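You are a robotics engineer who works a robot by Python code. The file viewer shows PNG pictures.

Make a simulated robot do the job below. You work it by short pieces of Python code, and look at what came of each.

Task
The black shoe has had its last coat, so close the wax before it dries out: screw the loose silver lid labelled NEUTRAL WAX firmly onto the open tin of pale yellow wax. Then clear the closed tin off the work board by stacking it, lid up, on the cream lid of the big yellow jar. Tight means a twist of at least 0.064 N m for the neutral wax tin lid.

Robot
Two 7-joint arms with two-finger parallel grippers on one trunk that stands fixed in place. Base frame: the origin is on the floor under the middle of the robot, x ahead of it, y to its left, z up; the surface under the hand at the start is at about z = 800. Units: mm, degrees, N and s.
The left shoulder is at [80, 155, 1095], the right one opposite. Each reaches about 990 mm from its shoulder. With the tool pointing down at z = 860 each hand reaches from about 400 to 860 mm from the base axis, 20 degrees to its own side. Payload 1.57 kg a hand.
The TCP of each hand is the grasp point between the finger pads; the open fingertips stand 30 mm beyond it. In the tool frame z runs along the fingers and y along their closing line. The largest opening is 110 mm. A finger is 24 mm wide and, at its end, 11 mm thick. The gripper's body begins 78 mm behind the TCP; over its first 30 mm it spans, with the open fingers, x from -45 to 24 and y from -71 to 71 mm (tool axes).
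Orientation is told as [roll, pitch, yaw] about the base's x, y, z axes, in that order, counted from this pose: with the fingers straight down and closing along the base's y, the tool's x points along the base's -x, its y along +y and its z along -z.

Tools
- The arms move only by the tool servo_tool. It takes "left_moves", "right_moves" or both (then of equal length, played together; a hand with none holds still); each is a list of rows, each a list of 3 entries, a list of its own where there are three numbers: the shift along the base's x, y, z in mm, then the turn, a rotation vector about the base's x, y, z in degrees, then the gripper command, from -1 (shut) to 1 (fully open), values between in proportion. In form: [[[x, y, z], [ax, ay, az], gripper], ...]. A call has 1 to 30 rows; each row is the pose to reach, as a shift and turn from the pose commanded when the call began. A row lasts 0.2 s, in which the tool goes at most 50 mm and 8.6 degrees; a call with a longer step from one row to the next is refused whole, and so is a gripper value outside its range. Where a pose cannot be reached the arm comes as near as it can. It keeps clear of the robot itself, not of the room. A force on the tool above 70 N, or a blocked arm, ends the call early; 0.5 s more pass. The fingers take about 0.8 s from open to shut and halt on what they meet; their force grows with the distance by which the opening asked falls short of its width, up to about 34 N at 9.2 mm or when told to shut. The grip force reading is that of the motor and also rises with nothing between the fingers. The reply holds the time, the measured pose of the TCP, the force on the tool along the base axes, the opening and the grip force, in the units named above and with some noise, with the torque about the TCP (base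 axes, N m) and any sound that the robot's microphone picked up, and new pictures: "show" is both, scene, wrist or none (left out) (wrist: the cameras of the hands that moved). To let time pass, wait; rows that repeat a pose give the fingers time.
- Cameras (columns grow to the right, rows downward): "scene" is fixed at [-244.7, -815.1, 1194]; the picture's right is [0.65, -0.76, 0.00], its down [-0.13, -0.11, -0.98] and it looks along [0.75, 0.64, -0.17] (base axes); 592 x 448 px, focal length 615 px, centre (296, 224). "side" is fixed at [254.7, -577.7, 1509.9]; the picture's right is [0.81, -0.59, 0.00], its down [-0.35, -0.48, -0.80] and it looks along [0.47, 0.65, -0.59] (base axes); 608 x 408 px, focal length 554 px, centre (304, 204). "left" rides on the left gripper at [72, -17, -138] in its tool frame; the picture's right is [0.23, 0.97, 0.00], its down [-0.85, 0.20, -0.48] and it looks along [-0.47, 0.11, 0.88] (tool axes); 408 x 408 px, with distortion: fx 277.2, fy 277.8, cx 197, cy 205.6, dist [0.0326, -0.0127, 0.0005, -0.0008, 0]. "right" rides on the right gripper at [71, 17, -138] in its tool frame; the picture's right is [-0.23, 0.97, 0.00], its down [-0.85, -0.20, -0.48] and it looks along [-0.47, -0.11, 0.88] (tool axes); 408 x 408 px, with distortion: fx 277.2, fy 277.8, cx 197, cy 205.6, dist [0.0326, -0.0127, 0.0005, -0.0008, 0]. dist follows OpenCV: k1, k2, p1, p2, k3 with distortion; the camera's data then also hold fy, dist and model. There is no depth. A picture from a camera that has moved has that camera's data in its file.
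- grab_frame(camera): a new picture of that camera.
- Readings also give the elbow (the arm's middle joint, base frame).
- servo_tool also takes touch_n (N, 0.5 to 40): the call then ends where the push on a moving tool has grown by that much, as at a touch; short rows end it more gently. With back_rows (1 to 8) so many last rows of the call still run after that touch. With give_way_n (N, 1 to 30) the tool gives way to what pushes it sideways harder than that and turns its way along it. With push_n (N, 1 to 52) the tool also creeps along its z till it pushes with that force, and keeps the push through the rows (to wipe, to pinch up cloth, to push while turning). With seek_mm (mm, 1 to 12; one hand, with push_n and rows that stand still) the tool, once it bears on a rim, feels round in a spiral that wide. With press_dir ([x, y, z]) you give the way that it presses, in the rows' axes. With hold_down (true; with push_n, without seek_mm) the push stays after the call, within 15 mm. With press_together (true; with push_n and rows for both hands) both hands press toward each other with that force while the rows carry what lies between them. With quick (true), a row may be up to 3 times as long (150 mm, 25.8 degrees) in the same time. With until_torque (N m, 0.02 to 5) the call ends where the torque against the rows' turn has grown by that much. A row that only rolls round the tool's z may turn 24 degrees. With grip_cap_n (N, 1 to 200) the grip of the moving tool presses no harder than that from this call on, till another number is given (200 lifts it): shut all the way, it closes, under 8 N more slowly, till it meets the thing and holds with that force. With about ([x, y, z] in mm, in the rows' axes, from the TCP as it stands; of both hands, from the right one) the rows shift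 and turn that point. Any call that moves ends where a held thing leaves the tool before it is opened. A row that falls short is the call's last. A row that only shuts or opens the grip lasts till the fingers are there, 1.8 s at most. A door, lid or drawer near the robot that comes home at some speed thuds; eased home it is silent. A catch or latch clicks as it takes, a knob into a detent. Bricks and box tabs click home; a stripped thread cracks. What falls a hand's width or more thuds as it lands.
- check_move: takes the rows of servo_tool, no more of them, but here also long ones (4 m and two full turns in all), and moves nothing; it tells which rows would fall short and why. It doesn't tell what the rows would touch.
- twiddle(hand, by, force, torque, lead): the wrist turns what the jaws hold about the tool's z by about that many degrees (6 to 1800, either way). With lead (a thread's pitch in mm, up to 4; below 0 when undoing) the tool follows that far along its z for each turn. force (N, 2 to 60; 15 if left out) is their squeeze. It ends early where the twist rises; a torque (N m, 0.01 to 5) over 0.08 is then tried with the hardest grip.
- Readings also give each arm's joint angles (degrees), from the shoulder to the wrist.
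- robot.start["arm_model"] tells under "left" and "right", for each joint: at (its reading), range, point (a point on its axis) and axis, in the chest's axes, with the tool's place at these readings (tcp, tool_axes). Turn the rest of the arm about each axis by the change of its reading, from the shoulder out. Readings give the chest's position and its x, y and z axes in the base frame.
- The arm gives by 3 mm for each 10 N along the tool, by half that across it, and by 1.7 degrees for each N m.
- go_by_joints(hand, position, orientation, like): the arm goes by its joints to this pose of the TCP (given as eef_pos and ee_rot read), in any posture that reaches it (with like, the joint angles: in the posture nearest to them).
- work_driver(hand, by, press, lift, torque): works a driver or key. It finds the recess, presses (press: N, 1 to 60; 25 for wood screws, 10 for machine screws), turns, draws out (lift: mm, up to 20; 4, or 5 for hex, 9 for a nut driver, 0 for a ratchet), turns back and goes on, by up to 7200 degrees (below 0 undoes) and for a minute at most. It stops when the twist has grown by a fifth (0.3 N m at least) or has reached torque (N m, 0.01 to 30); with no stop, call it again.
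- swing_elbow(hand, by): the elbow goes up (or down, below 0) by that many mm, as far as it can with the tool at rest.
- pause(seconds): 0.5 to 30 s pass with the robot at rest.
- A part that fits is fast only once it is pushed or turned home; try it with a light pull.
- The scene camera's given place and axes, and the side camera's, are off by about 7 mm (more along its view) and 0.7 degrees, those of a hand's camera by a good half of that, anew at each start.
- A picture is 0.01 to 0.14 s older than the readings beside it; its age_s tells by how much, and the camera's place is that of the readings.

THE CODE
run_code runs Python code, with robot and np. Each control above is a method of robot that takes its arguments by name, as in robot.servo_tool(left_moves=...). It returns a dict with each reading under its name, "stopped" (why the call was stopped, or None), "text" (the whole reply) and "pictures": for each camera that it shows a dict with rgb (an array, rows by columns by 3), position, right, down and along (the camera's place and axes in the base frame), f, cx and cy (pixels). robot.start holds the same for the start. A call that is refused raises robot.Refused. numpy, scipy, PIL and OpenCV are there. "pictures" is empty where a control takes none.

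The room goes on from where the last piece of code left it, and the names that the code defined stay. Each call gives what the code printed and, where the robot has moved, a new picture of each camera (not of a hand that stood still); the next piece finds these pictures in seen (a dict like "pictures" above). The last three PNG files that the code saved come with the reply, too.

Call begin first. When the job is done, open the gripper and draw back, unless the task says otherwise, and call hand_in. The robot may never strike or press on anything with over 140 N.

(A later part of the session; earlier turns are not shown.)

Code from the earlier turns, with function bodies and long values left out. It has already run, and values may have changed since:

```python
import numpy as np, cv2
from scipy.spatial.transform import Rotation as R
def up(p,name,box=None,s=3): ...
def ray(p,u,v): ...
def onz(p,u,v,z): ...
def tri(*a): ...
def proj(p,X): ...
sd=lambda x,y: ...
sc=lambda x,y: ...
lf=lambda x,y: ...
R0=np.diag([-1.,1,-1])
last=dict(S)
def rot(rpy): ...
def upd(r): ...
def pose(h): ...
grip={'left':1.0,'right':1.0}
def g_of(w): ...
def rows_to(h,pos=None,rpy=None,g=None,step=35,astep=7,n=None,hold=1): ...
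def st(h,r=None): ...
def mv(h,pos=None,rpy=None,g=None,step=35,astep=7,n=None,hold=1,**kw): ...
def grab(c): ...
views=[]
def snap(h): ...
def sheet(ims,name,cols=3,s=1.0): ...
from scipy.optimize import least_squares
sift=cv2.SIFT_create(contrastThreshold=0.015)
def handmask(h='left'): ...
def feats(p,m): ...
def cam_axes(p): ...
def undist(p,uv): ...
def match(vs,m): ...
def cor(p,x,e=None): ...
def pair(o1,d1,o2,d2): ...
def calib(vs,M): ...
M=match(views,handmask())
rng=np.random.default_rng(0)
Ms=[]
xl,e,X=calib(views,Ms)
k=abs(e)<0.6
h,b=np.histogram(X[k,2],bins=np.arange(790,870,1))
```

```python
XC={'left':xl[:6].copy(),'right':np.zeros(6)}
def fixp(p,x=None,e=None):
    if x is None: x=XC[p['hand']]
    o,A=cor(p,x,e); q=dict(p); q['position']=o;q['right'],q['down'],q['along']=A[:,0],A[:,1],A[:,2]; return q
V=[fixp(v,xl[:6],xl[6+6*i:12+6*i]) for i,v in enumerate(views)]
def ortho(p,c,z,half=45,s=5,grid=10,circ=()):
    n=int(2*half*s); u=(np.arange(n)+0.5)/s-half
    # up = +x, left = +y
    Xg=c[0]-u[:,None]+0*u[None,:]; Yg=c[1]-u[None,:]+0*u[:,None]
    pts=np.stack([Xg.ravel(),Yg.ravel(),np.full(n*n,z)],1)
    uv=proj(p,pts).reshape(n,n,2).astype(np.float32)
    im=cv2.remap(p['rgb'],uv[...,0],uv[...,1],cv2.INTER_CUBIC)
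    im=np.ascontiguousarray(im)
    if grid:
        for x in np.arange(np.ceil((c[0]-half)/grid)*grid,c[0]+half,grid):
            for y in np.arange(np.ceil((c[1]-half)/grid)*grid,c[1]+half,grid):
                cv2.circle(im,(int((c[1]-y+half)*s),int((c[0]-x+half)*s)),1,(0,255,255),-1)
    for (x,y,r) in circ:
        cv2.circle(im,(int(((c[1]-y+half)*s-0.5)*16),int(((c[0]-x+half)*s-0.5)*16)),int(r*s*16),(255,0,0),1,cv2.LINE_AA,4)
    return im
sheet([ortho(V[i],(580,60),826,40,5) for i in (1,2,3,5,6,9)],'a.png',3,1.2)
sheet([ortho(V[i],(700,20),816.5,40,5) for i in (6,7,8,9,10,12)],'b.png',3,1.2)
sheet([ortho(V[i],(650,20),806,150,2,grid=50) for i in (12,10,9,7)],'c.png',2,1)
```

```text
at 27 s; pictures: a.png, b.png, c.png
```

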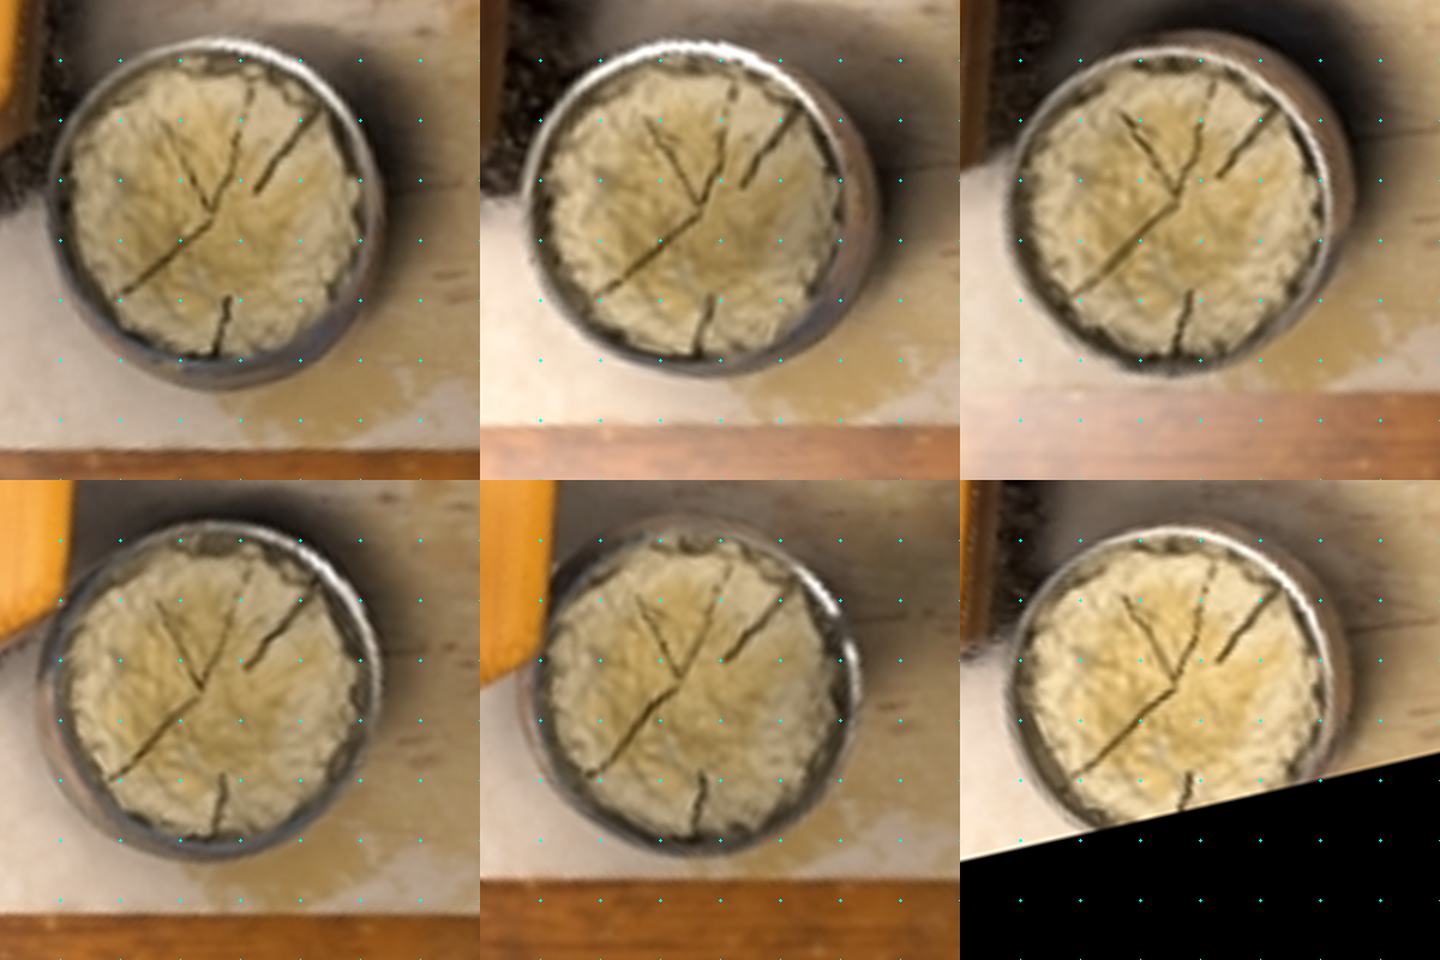

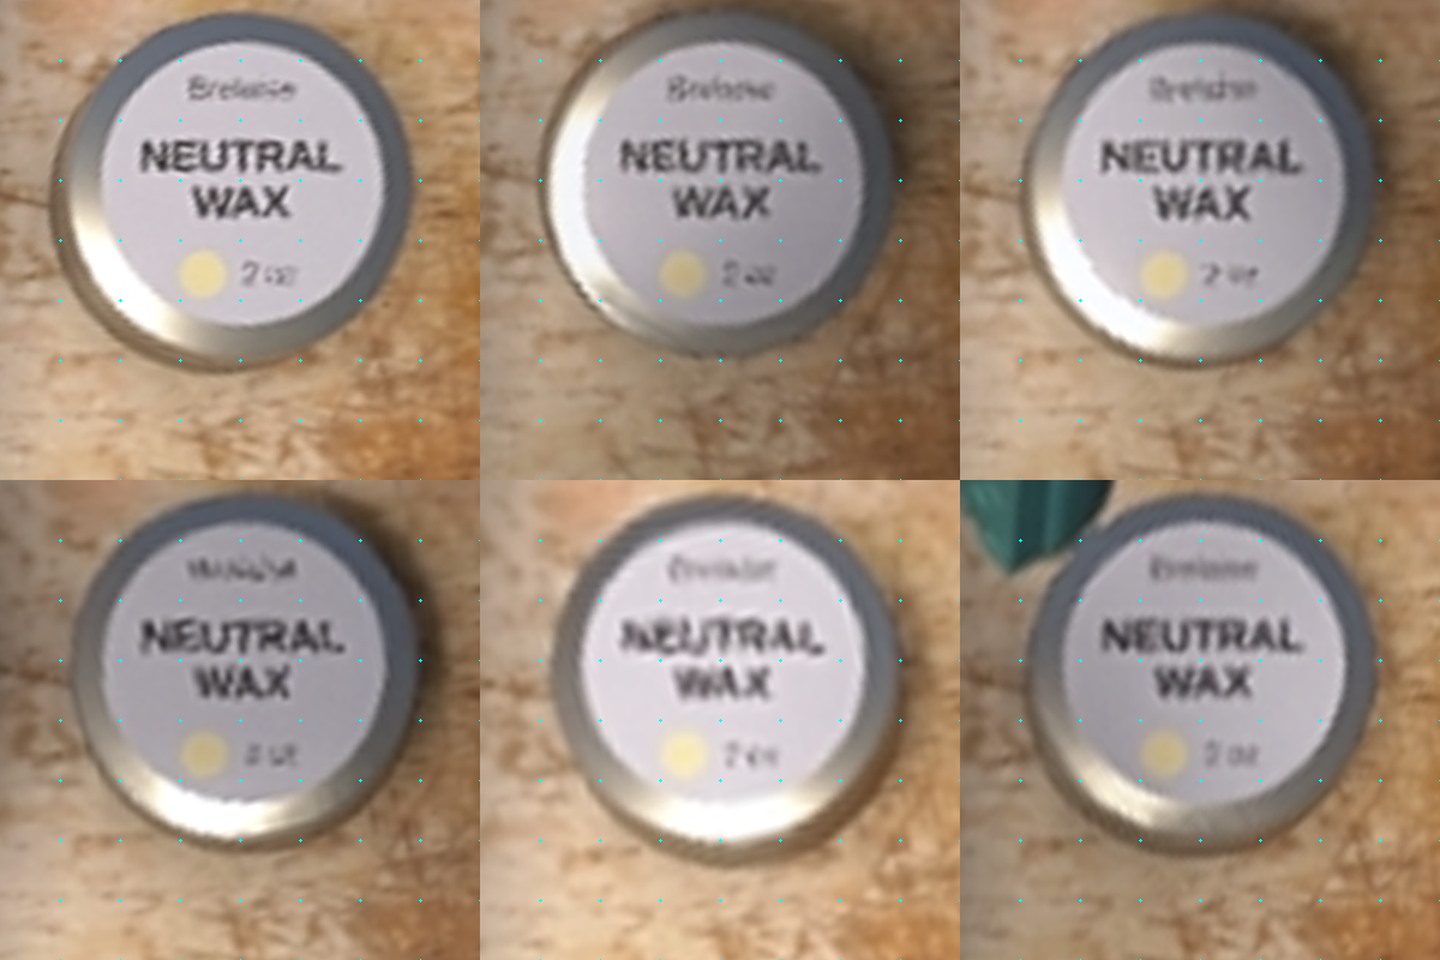

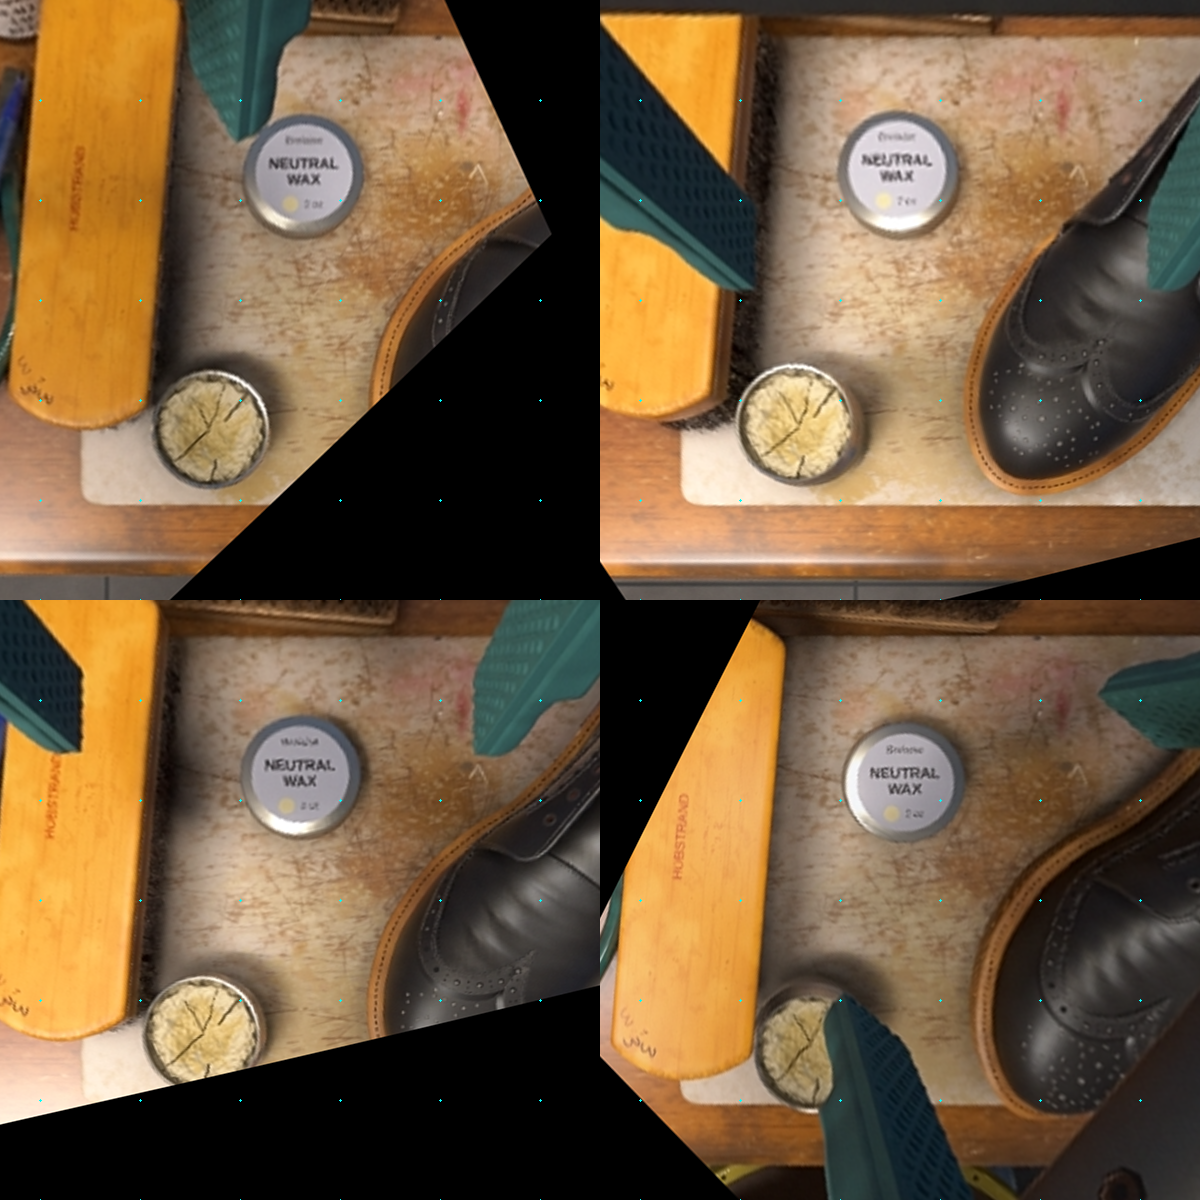

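```python
import time; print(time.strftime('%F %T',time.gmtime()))
def meas(h,n=6,pr=True):
    rs=[robot.grab_frame(camera=h) for i in range(n)]
    out={}
    for k in ['eef_pos','ee_rot','force','ft_torque','gripper_width','grip_force']:
        a=np.array([r[h+'_'+k] for r in rs],float)
        if k=='ee_rot': m=R.from_euler('xyz',a,degrees=True).mean().as_euler('xyz',degrees=True)
        else: m=a.mean(0)
        out[k]=m; last[h+'_'+k]=np.round(m,3).tolist()
    ps=[r['pictures'][h] for r in rs]; p=dict(ps[-1])
    for k in ['position','right','down','along']: p[k]=np.mean([q[k] for q in ps],0)
    p['rgb']=np.mean([q['rgb'] for q in ps[1:]],0).astype(np.uint8); p['hand']=h; p['tcp']=out['eef_pos']; p['rpy']=out['ee_rot']
    out['pic']=p
    if pr: print(h,'t',rs[-1]['t'],{k:np.round(v,3 if k=='ft_torque' else 2).tolist() for k,v in out.items() if k!='pic'})
    return out
mv('left',[585.5,64.5,930],[0,0,75],g=g_of(76),hold=3)
meas('left')
mv('left',[585.5,64.5,872],[0,0,75],step=20,hold=3)
m=meas('left'); p=fixp(m['pic'])
sheet([ortho(p,(585.5,64.5),826,50,5,circ=[(585.5,64.5,27.3)])],'a.png',1,1.5)
```

```text
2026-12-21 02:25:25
left pos [585.1, 65.2, 929.1] rot [0.1, 0.1, 74.8] F [0.6, 0.1, -0.5] T [0.04, -0.02, 0.01] w 75.9 gf 0.0 q [-23.2, 35.6, -15.9, 104.2, 0.4, 42.8, 84.5] stop None
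Traceback (most recent call last):
  File "code9", line 18, in <module>
    meas('left')
    ~~~~^^^^^^^^
  File "code9", line 7, in meas
    a=np.array([r[h+'_'+k] for r in rs],float)
                ~^^^^^^^^^
KeyError: 'left_eef_pos'
at 29 s; pictures: scene, left, side
```

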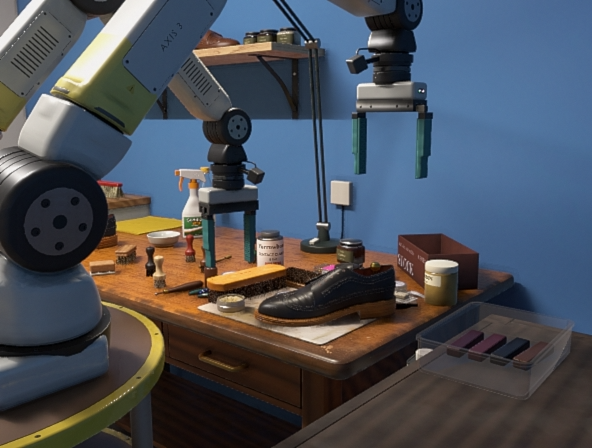

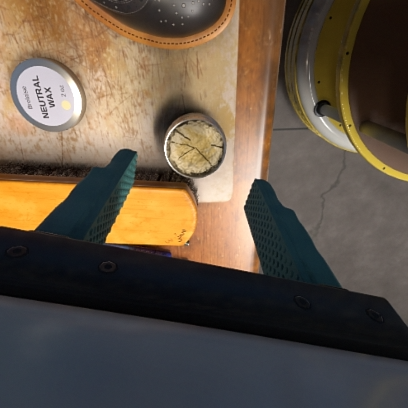

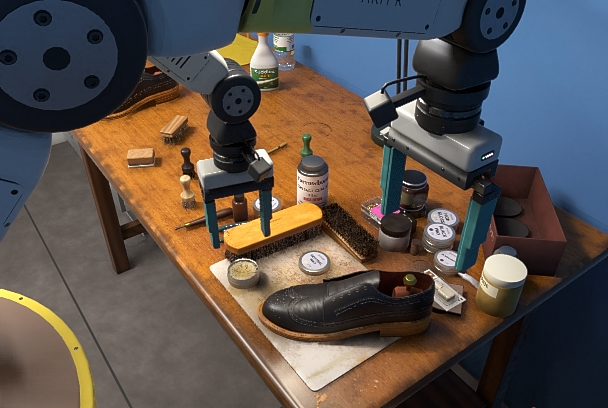

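```python
def meas(h,n=6,pr=True,pic=True):
    rs=[robot.pause(seconds=0.5) for i in range(n)]
    upd(rs[-1]); out={}
    for hh in ['left','right']:
      for k in ['eef_pos','ee_rot','force','ft_torque','gripper_width','grip_force']:
        a=np.array([r[hh+'_'+k] for r in rs],float)
        if k=='ee_rot': m=R.from_euler('xyz',a,degrees=True).mean().as_euler('xyz',degrees=True)
        else: m=a.mean(0)
        last[hh+'_'+k]=np.round(m,3).tolist()
        if hh==h: out[k]=m
    if pr: print(h,'t',rs[-1]['t'],{k:np.round(v,3 if k=='ft_torque' else 2).tolist() for k,v in out.items()})
    if pic:
        ps=[grab(h) for i in range(3)]; p=dict(ps[-1])
        for k in ['position','right','down','along']: p[k]=np.mean([q[k] for q in ps],0)
        p['rgb']=np.mean([q['rgb'] for q in ps],0).astype(np.uint8); p['hand']=h; p['tcp']=out['eef_pos']; p['rpy']=out['ee_rot']
        out['pic']=p
    return out
print(robot.pause(seconds=0.5)['text'])
meas('left')
mv('left',[585.5,64.5,872],[0,0,75],step=20,hold=3)
m=meas('left'); p=fixp(m['pic'])
sheet([ortho(p,(585.5,64.5),826,50,5,circ=[(585.5,64.5,27.3)])],'a.png',1,1.5)
```

```text
t: 29.9
left_eef_pos: [585.3, 65.2, 929.3]
left_ee_rot: [0.1, 0.1, 74.7]
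left_force: [-0.1, 0.8, 0.2]
left_mean force: [-0.03, -0.21, -0.06]
left_ft_torque: [0.05, 0.0, 0.0]
left_gripper_width: 75.9
left_grip_force: 0.1
left_joint angles: [-23.2, 35.6, -15.9, 104.2, 0.4, 42.8, 84.5]
left_elbow: [321.7, 112.8, 1404.0]
right_eef_pos: [658.8, -258.5, 1119.5]
right_ee_rot: [0.1, 0.1, -0.1]
right_force: [0.7, -0.4, -0.4]
right_mean force: [0.17, 0.15, -0.02]
right_ft_torque: [0.0, 0.01, -0.03]
right_gripper_width: 110.0
right_grip_force: 0.1
right_joint angles: [5.4, 30.1, -0.7, 72.2, -8.9, 76.8, -4.0]
right_elbow: [310.0, -225.2, 1407.8]
chest position: [84.7, -1.8, 1093.5]
chest axes: [[1.0, 0.0, -0.0036], [0.0, 1.0, 0.0005], [0.0036, -0.0005, 1.0]]
left t 33.0 {'eef_pos': [585.2, 65.2, 929.25], 'ee_rot': [0.1, 0.1, 74.7], 'force': [0.27, 0.33, 0.08], 'ft_torque': [-0.01, -0.005, -0.002], 'gripper_width': 75.9, 'grip_force': 0.07}
left pos [588.9, 64.1, 872.9] rot [-0.4, 0.1, 75.2] F [-0.2, 0.2, 0.3] T [0.0, 0.0, -0.01] w 75.9 gf 0.1 q [-21.8, 41.5, -15.3, 105.2, 1.7, 35.5, 83.9] stop None
left t 37.3 {'eef_pos': [589.0, 64.07, 873.1], 'ee_rot': [-0.4, 0.1, 75.2], 'force': [-0.15, 0.0, -0.05], 'ft_torque': [-0.02, -0.003, -0.005], 'gripper_width': 75.9, 'grip_force': 0.05}
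at 37 s; pictures: scene, left, side, a.png
```

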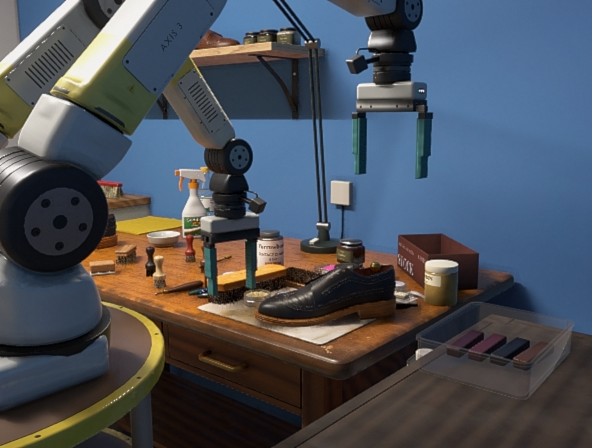

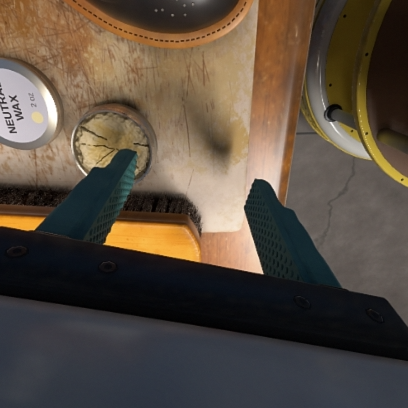

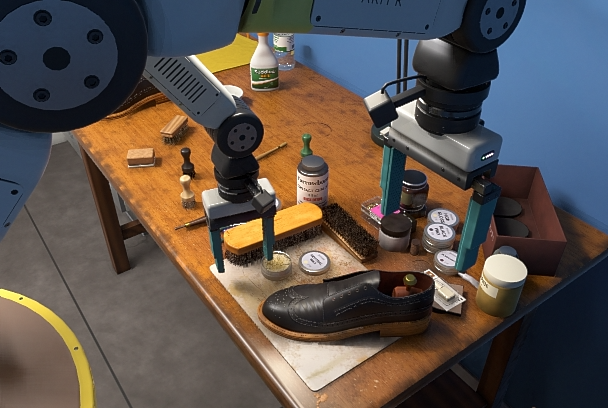

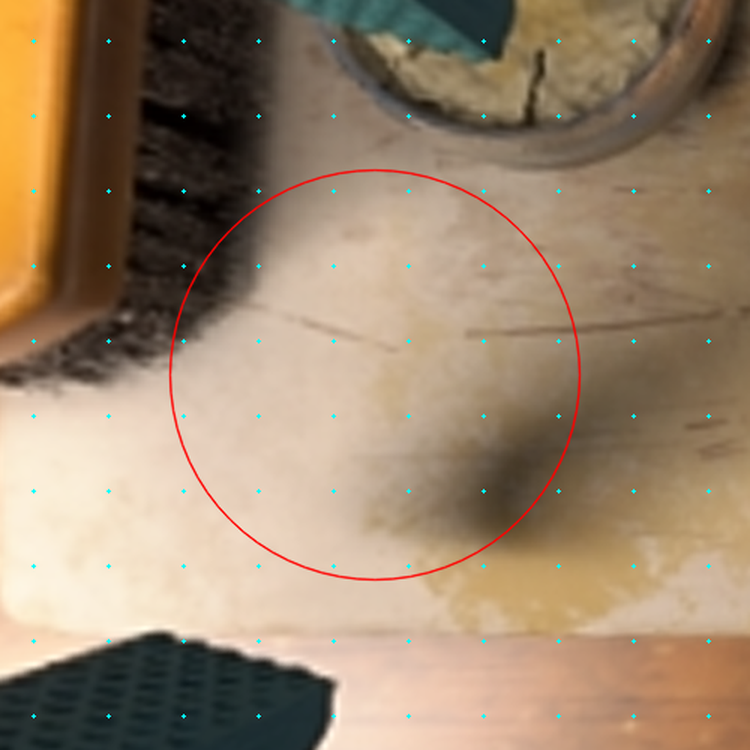

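```python
print(last['text'])
mv('left',[589,64,930],[0,0,75],step=20,hold=2)
mv('left',[640,42,930],[0,0,75],step=25,hold=3)
m=meas('left',3); p=fixp(m['pic']); W=[p]
sheet([ortho(p,(645,45),826,50,5),ortho(p,(650,20),806,125,2,grid=50)],'a.png',2,1.4)
up(grab('side'),'b.png',(190,180,400,330),5)
```

```text
t: 37.3
left_eef_pos: [589.0, 64.1, 873.1]
left_ee_rot: [-0.4, 0.1, 75.2]
left_force: [-0.6, -0.1, -0.1]
left_mean force: [-0.03, 0.42, 0.22]
left_ft_torque: [-0.03, 0.01, 0.01]
left_gripper_width: 75.9
left_grip_force: 0.1
left_joint angles: [-21.8, 41.5, -15.3, 105.2, 1.7, 35.5, 84.0]
left_elbow: [350.0, 101.8, 1375.2]
right_eef_pos: [658.8, -258.5, 1119.5]
right_ee_rot: [0.1, 0.1, -0.1]
right_force: [-0.3, -0.3, 1.1]
right_mean force: [0.05, -0.42, -0.12]
right_ft_torque: [0.01, 0.03, -0.03]
right_gripper_width: 110.0
right_grip_force: 0.2
right_joint angles: [5.4, 30.1, -0.7, 72.2, -8.9, 76.8, -4.0]
right_elbow: [312.3, -229.8, 1406.3]
chest position: [84.7, -1.8, 1093.5]
chest axes: [[1.0, 0.0, -0.0037], [0.0, 1.0, 0.0005], [0.0037, -0.0005, 1.0]]
left pos [587.1, 63.8, 930.0] rot [0.3, 0.0, 75.1] F [-0.8, 0.2, 0.9] T [-0.02, 0.0, 0.04] w 75.9 gf 0.0 q [-23.6, 35.9, -16.5, 103.7, 0.9, 43.3, 84.5] stop None
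left pos [638.8, 43.2, 928.5] rot [-0.2, 0.0, 74.6] F [-1.2, 0.6, 0.0] T [0.01, -0.01, -0.02] w 75.9 gf 0.1 q [-23.2, 42.1, -15.7, 91.9, 1.9, 48.5, 84.7] stop None
left t 41.2 {'eef_pos': [638.8, 43.2, 928.57], 'ee_rot': [-0.3, -0.0, 74.6], 'force': [-0.2, -0.1, 0.47], 'ft_torque': [0.013, -0.01, 0.003], 'gripper_width': 75.9, 'grip_force': 0.07}
at 41 s; pictures: scene, left, side, a.png, b.png
```

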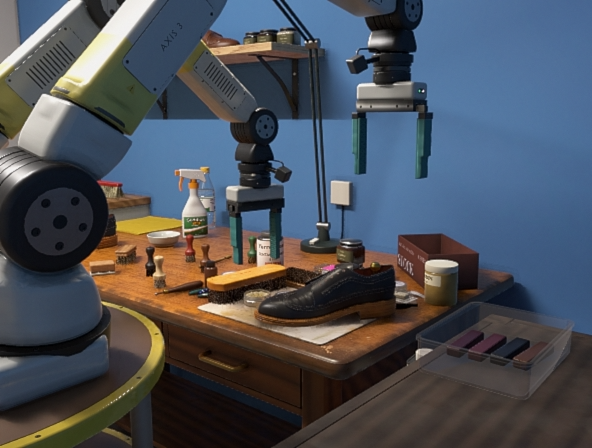

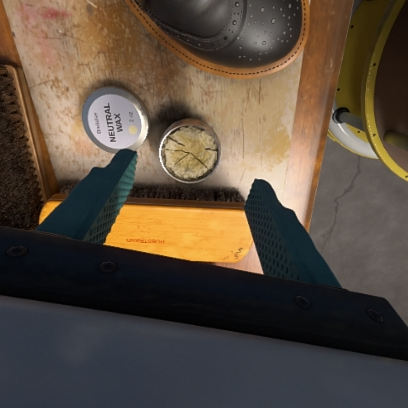

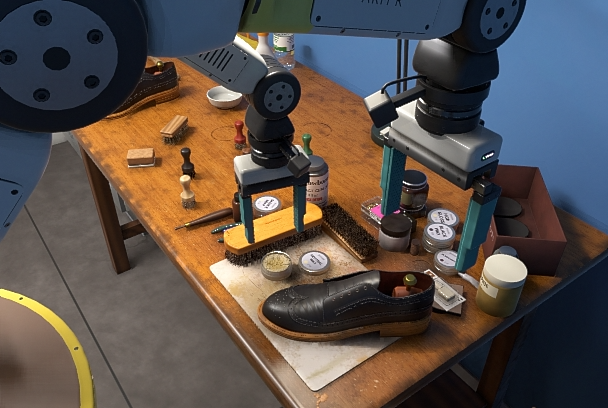

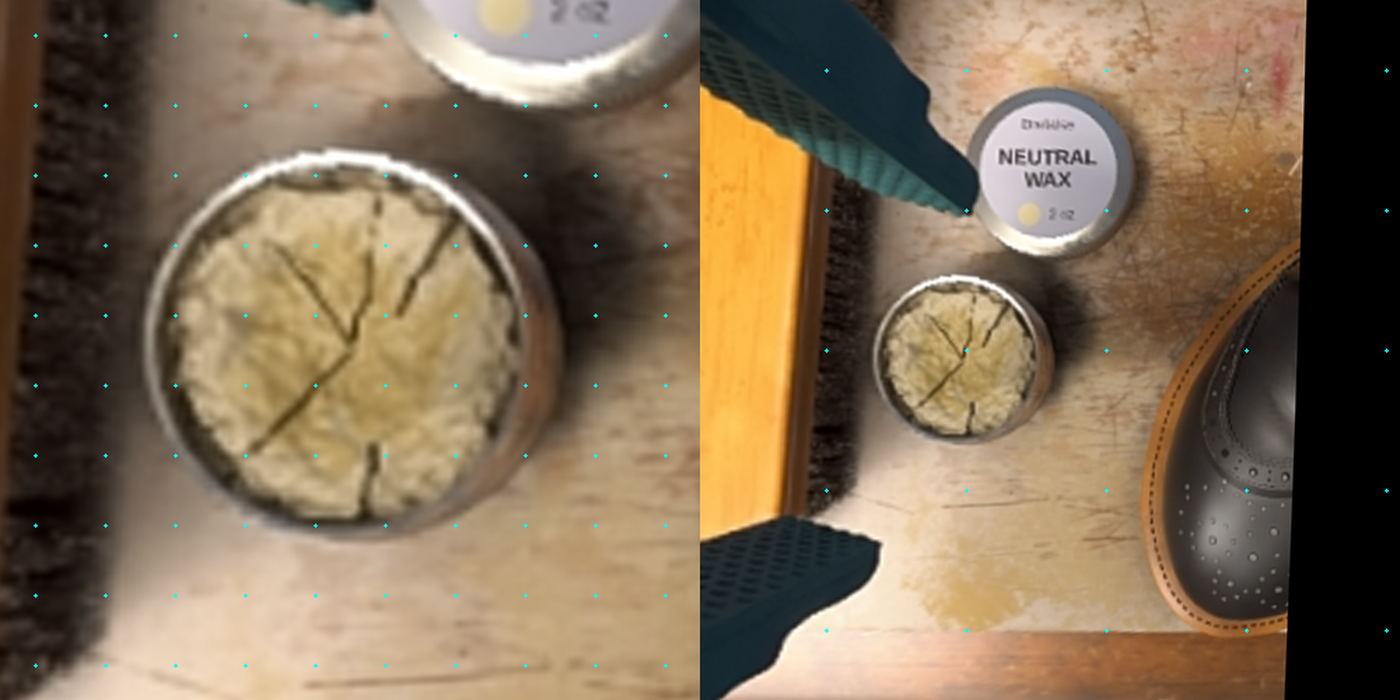

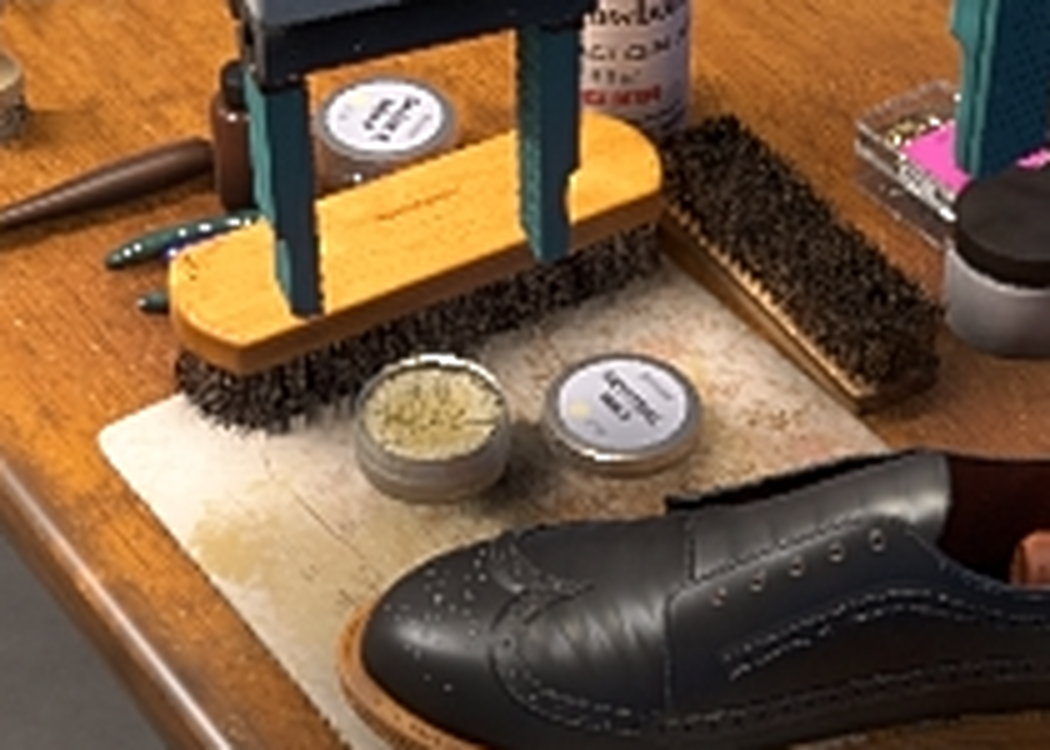

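```python
def fine(h,pos,rpy,tol=0.6,atol=0.25,it=4,**kw):
    for i in range(it):
        p,r=pose(h); rt=rpy if isinstance(rpy,R) else rot(rpy)
        if np.linalg.norm(np.array(pos)-p)<tol and np.degrees((rt*r.inv()).magnitude())<atol: break
        mv(h,pos,rpy,n=2,hold=2,**kw)
mv('left',[645.7,47,925],[0,0,110],g=g_of(68),hold=3)
W.append(fixp(meas('left',1)['pic']))
mv('left',[645.7,47,890],[0,0,110],step=12,hold=3,touch_n=4)
fine('left',[645.7,47,890],[0,0,110])
m=meas('left',2); p=fixp(m['pic']); W.append(p)
sheet([ortho(q,(645.7,47),826,50,5,circ=[(645.7,47,27.3)]) for q in W],'a.png',3,1)
```

```text
left pos [646.9, 46.3, 926.9] rot [0.2, -0.1, 110.3] F [-0.3, -0.2, 0.2] T [0.0, 0.0, 0.04] w 67.9 gf 0.1 q [-28.1, 44.7, -24.6, 90.1, 10.5, 50.0, 113.2] stop None
left t 43.6 {'eef_pos': [646.9, 46.3, 926.8], 'ee_rot': [0.2, -0.1, 110.2], 'force': [0.3, -0.2, -0.4], 'ft_torque': [-0.05, -0.02, 0.02], 'gripper_width': 67.9, 'grip_force': 0.0}
left pos [645.5, 48.7, 888.5] rot [0.2, -0.1, 110.2] F [-0.8, 0.3, 0.5] T [-0.01, -0.02, -0.01] w 67.9 gf 0.1 q [-26.9, 47.8, -23.7, 91.1, 11.6, 45.9, 112.2] stop None
left pos [646.1, 44.6, 890.4] rot [-0.4, 0.1, 109.7] F [-0.3, -0.3, 0.1] T [0.01, 0.0, 0.02] w 67.9 gf 0.1 q [-27.3, 47.5, -23.7, 91.6, 11.4, 45.2, 112.1] stop None
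left pos [645.4, 47.8, 889.6] rot [0.2, 0.2, 110.2] F [-0.1, -0.1, 0.1] T [0.02, -0.02, -0.04] w 67.9 gf 0.1 q [-26.9, 47.5, -23.5, 91.4, 11.7, 45.7, 112.1] stop None
left pos [645.5, 47.8, 889.6] rot [0.2, 0.2, 110.2] F [-0.6, -0.4, 0.4] T [-0.01, -0.03, 0.0] w 67.9 gf 0.0 q [-26.9, 47.5, -23.5, 91.4, 11.7, 45.7, 112.1] stop None
left pos [646.7, 47.0, 891.5] rot [-0.3, -0.1, 109.8] F [-0.5, -0.5, -0.4] T [0.02, -0.01, 0.03] w 67.9 gf 0.1 q [-26.7, 47.4, -22.9, 91.2, 10.5, 45.5, 112.7] stop None
left t 50.4 {'eef_pos': [646.6, 46.7, 891.5], 'ee_rot': [-0.3, 0.0, 109.8], 'force': [-0.05, 0.4, -0.1], 'ft_torque': [-0.02, -0.005, 0.005], 'gripper_width': 67.9, 'grip_force': 0.1}
at 50 s; pictures: scene, left, side, a.png
```

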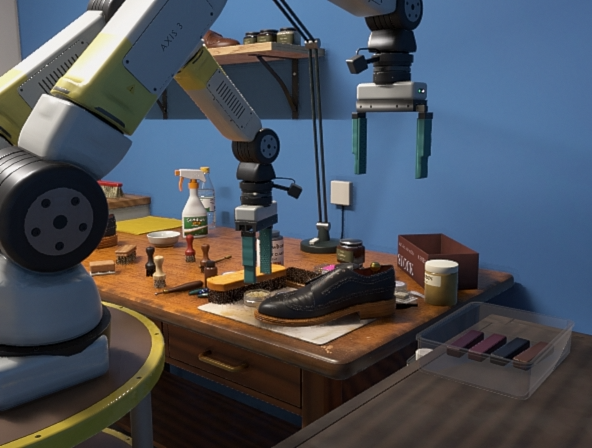

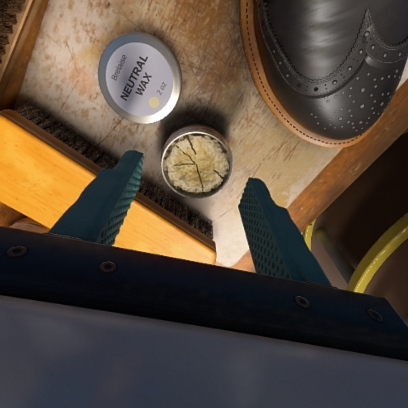

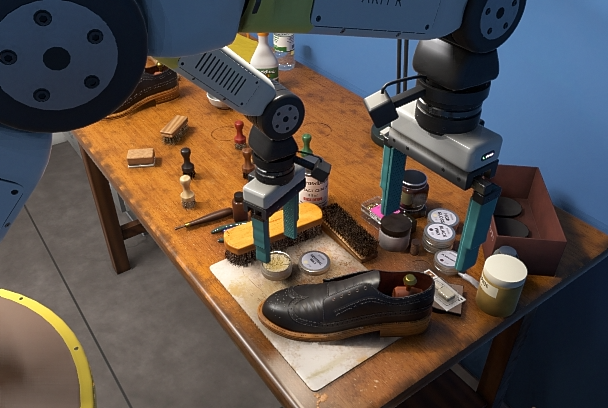

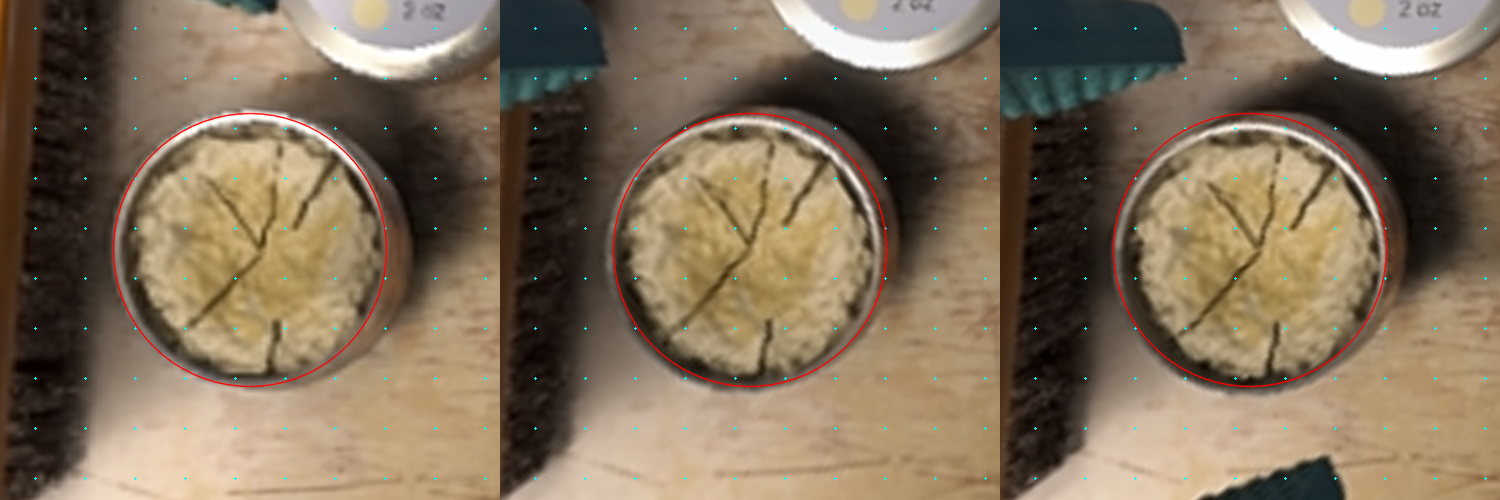

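```python
def rel(h,d=(0,0,0),rv=(0,0,0),g=None,n=None,hold=1,step=15,astep=7,pr=True,**kw):
    d=np.array(d,float);rv=np.array(rv,float)
    if g is not None: grip[h]=g
    if n is None: n=max(1,int(np.ceil(max(np.linalg.norm(d)/step,np.linalg.norm(rv)/astep))))
    rows=[[(d*i/n).tolist(),(rv*i/n).tolist(),grip[h]] for i in range(1,n+1)]
    r=upd(robot.servo_tool(**{h+'_moves':rows+[rows[-1]]*hold},**kw))
    if pr: st(h,r)
    return r
rel('left',(-0.7,0.1,-28),step=5,touch_n=3,hold=2)
r=rel('left',(0,0,-18),step=3,touch_n=3,hold=2)
if r['stopped'] is None:
    r=rel('left',(0,0,-14),step=1,touch_n=2.5,hold=2)
print(r['text'])
m=meas('left',3)
```

```text
left pos [645.8, 45.0, 861.4] rot [-0.3, 0.0, 109.8] F [0.0, -0.6, 0.2] T [-0.02, 0.0, -0.01] w 67.9 gf 0.0 q [-25.9, 50.0, -22.2, 91.7, 11.4, 42.4, 112.1] stop None
left pos [645.2, 47.6, 845.4] rot [-0.3, 0.0, 109.8] F [-0.1, -0.1, -0.8] T [-0.02, 0.03, -0.03] w 67.9 gf 0.0 q [-25.3, 51.6, -21.7, 91.9, 11.9, 40.5, 111.7] stop None
left pos [645.6, 46.0, 834.5] rot [-0.2, 0.0, 109.8] F [0.2, -0.8, -0.3] T [-0.01, 0.01, 0.0] w 67.9 gf 0.1 q [-25.0, 52.7, -21.4, 91.7, 12.2, 39.7, 111.6] stop stopped in row 12 (left hand): the force on the tool changed by as much as was asked; the commanded pose now lies on the row's line, as far along as the tool got
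t: 57.0
left_eef_pos: [645.6, 46.0, 834.5]
left_ee_rot: [-0.2, 0.0, 109.8]
left_force: [0.2, -0.8, -0.3]
left_ft_torque: [-0.01, 0.01, 0.0]
left_gripper_width: 67.9
left_grip_force: 0.1
left_joint angles: [-25.0, 52.7, -21.4, 91.7, 12.2, 39.7, 111.6]
left_elbow: [386.7, 61.0, 1320.8]
right_eef_pos: [658.8, -258.6, 1119.5]
right_ee_rot: [0.1, 0.1, -0.1]
right_force: [-0.1, -0.2, -0.3]
right_ft_torque: [-0.02, 0.03, -0.02]
right_gripper_width: 110.0
right_grip_force: 0.2
right_joint angles: [5.4, 30.0, -0.7, 72.3, -8.9, 76.8, -4.0]
right_elbow: [306.8, -228.5, 1407.4]
left joints allow a turn about the tool's z of: [340.0, -90.0]
chest position: [84.9, -1.9, 1093.5]
chest axes: [[1.0, 0.0, -0.0038], [0.0, 1.0, 0.0007], [0.0038, -0.0007, 1.0]]
stopped in row 12 (left hand): the force on the tool changed by as much as was asked; the commanded pose now lies on the row's line, as far along as the tool got
left t 58.5 {'eef_pos': [645.6, 45.93, 834.6], 'ee_rot': [-0.3, 0.0, 109.8], 'force': [0.03, -0.43, 0.1], 'ft_torque': [0.017, -0.003, 0.007], 'gripper_width': 67.9, 'grip_force': 0.07}
at 59 s; pictures: scene, left, side
```

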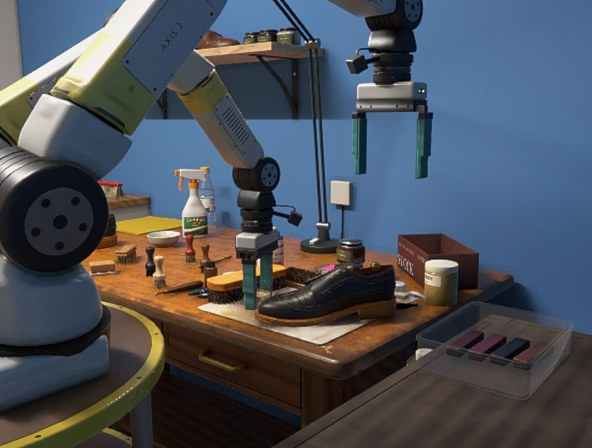

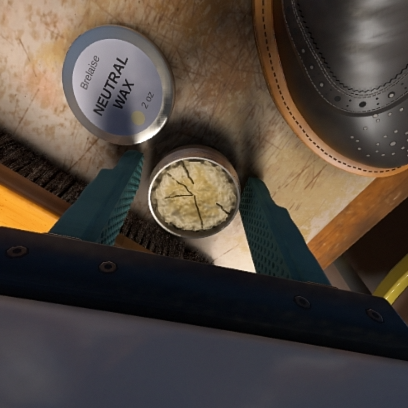

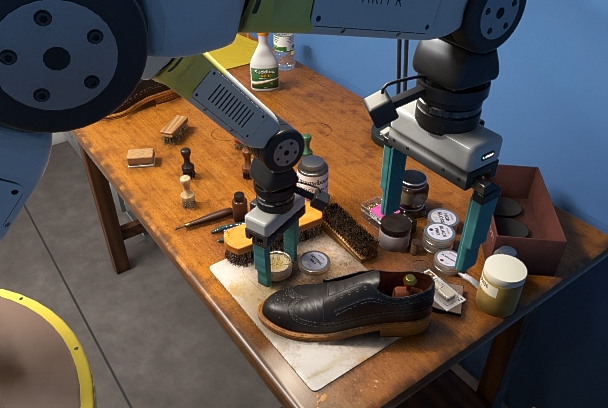

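```python
rel('left',(0,0.5,2.5),n=2,hold=1)
rel('left',g=-1,n=1,hold=4,grip_cap_n=12)
m=meas('left',3); ptin=m['pic']; up(ptin,'a.png',(100,90,300,290),5)
```

```text
left pos [645.2, 46.4, 837.7] rot [-0.3, 0.0, 109.8] F [0.5, 0.6, 0.9] T [0.0, 0.02, 0.02] w 67.9 gf 0.2 q [-25.0, 52.5, -21.5, 91.8, 12.1, 39.8, 111.5] stop None
left pos [646.8, 46.4, 836.2] rot [-0.3, -0.4, 109.8] F [-0.7, -1.7, 2.8] T [-0.06, 0.03, 0.02] w 55.2 gf 10.1 q [-25.4, 52.6, -21.9, 91.5, 11.9, 40.2, 111.9] stop None
left t 62.9 {'eef_pos': [646.8, 46.4, 836.13], 'ee_rot': [-0.3, -0.4, 109.8], 'force': [0.07, -0.4, 2.6], 'ft_torque': [-0.04, 0.06, 0.007], 'gripper_width': 55.2, 'grip_force': 9.97}
at 63 s; pictures: scene, left, side, a.png
```

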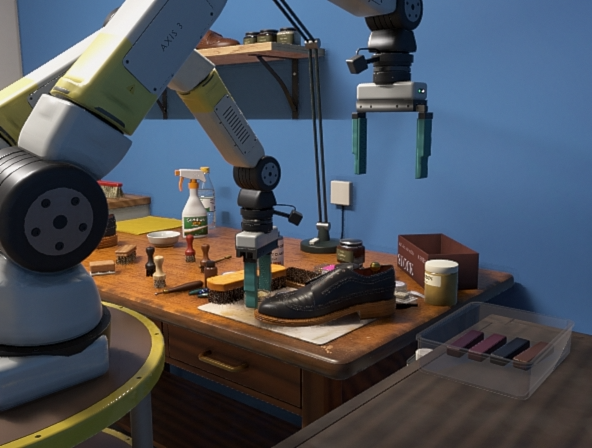

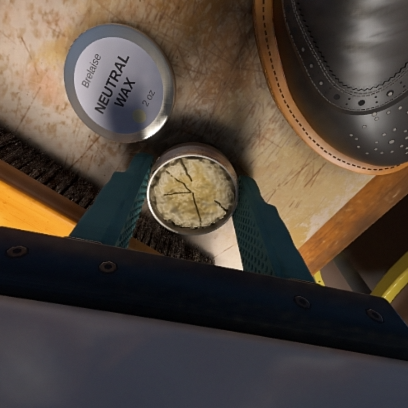

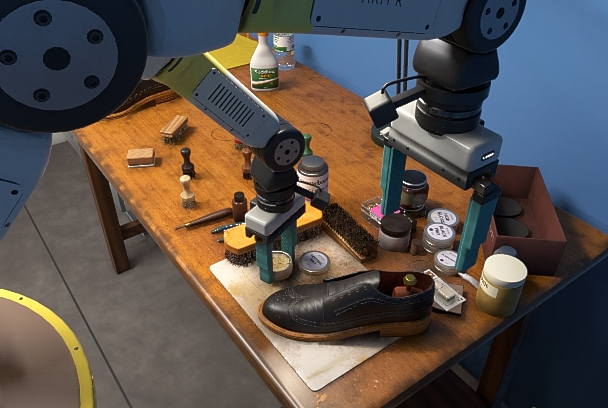

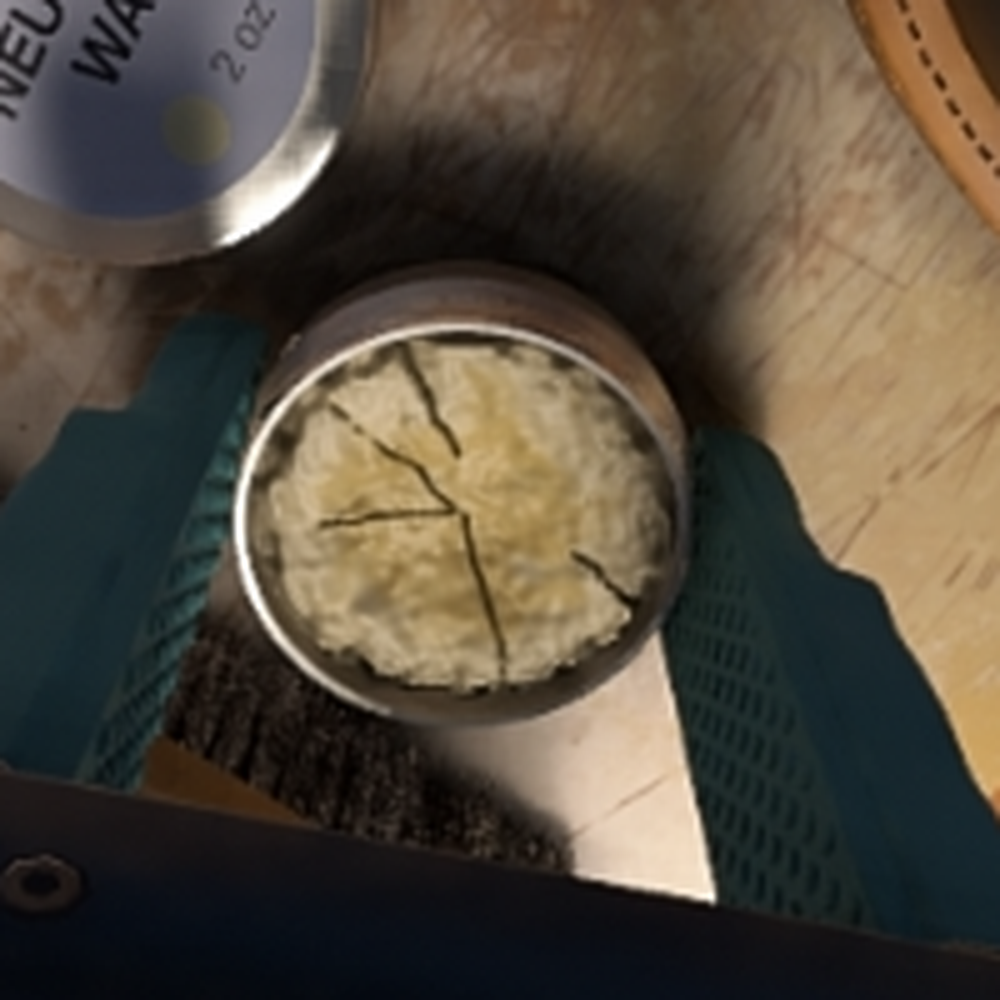

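```python
rel('left',(0,0,9),step=3,hold=2)
rel('left',(-5,-13.5,0),step=4,hold=2)
meas('left',2,pic=False)
rel('left',(0,0,-13),step=1,touch_n=2,hold=2)
m=meas('left',3)
rel('left',g=g_of(66),n=1,hold=3)
m=meas('left',2)
rel('left',(0,0,45),step=8,hold=2)
m=meas('left',2); p=fixp(m['pic']); W=[p]
sheet([ortho(p,(641,33),826,50,5,circ=[(641,33,27.3)]),ortho(p,(660,25),806,125,2,grid=50,circ=[(641,33,47)])],'a.png',2,1.4)
```

```text
left pos [644.7, 47.4, 845.9] rot [-0.4, -0.6, 109.7] F [-1.0, 0.4, -1.5] T [0.0, -0.01, -0.03] w 55.2 gf 9.9 q [-25.9, 51.6, -22.3, 91.9, 11.7, 40.8, 112.1] stop None
left pos [640.9, 32.7, 846.2] rot [-0.4, -0.6, 109.7] F [0.2, -0.2, -0.6] T [0.01, 0.02, -0.01] w 55.2 gf 10.3 q [-27.4, 51.8, -22.3, 92.3, 11.9, 40.6, 113.3] stop None
left t 66.3 {'eef_pos': [641.0, 32.85, 846.35], 'ee_rot': [-0.4, -0.6, 109.7], 'force': [0.25, -0.4, -1.15], 'ft_torque': [0.01, -0.01, -0.025], 'gripper_width': 55.2, 'grip_force': 10.1}
left pos [640.9, 34.1, 837.8] rot [-0.4, -0.6, 109.7] F [0.2, -0.3, 0.3] T [0.0, -0.01, -0.01] w 55.2 gf 9.6 q [-27.0, 52.6, -22.1, 92.1, 12.2, 39.8, 113.0] stop stopped in row 12 (left hand): the force on the tool changed by as much as was asked; the commanded pose now lies on the row's line, as far along as the tool got
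left t 70.7 {'eef_pos': [640.8, 34.87, 837.3], 'ee_rot': [-0.4, -0.6, 109.7], 'force': [-0.23, 0.17, -0.27], 'ft_torque': [0.013, 0.017, -0.003], 'gripper_width': 55.2, 'grip_force': 9.7}
left pos [641.2, 35.0, 837.5] rot [-0.4, -0.7, 109.7] F [0.8, 0.0, -0.8] T [0.0, 0.04, 0.01] w 66.4 gf 0.1 q [-27.1, 52.6, -22.1, 92.1, 12.2, 39.9, 113.1] stop None
left t 73.2 {'eef_pos': [641.2, 35.0, 837.5], 'ee_rot': [-0.4, -0.7, 109.7], 'force': [-0.1, -0.3, -0.1], 'ft_torque': [0.01, 0.005, -0.01], 'gripper_width': 66.4, 'grip_force': 0.1}
left pos [641.3, 32.4, 881.5] rot [-0.4, -0.7, 109.7] F [-0.2, 0.6, 0.4] T [0.0, 0.03, 0.01] w 66.4 gf 0.1 q [-28.8, 48.4, -23.6, 92.1, 11.2, 44.4, 113.8] stop None
left t 75.8 {'eef_pos': [641.3, 32.45, 881.3], 'ee_rot': [-0.4, -0.7, 109.7], 'force': [-0.15, 0.35, 0.05], 'ft_torque': [-0.005, 0.03, -0.025], 'gripper_width': 66.4, 'grip_force': 0.05}
at 76 s; pictures: scene, left, side, a.png
```

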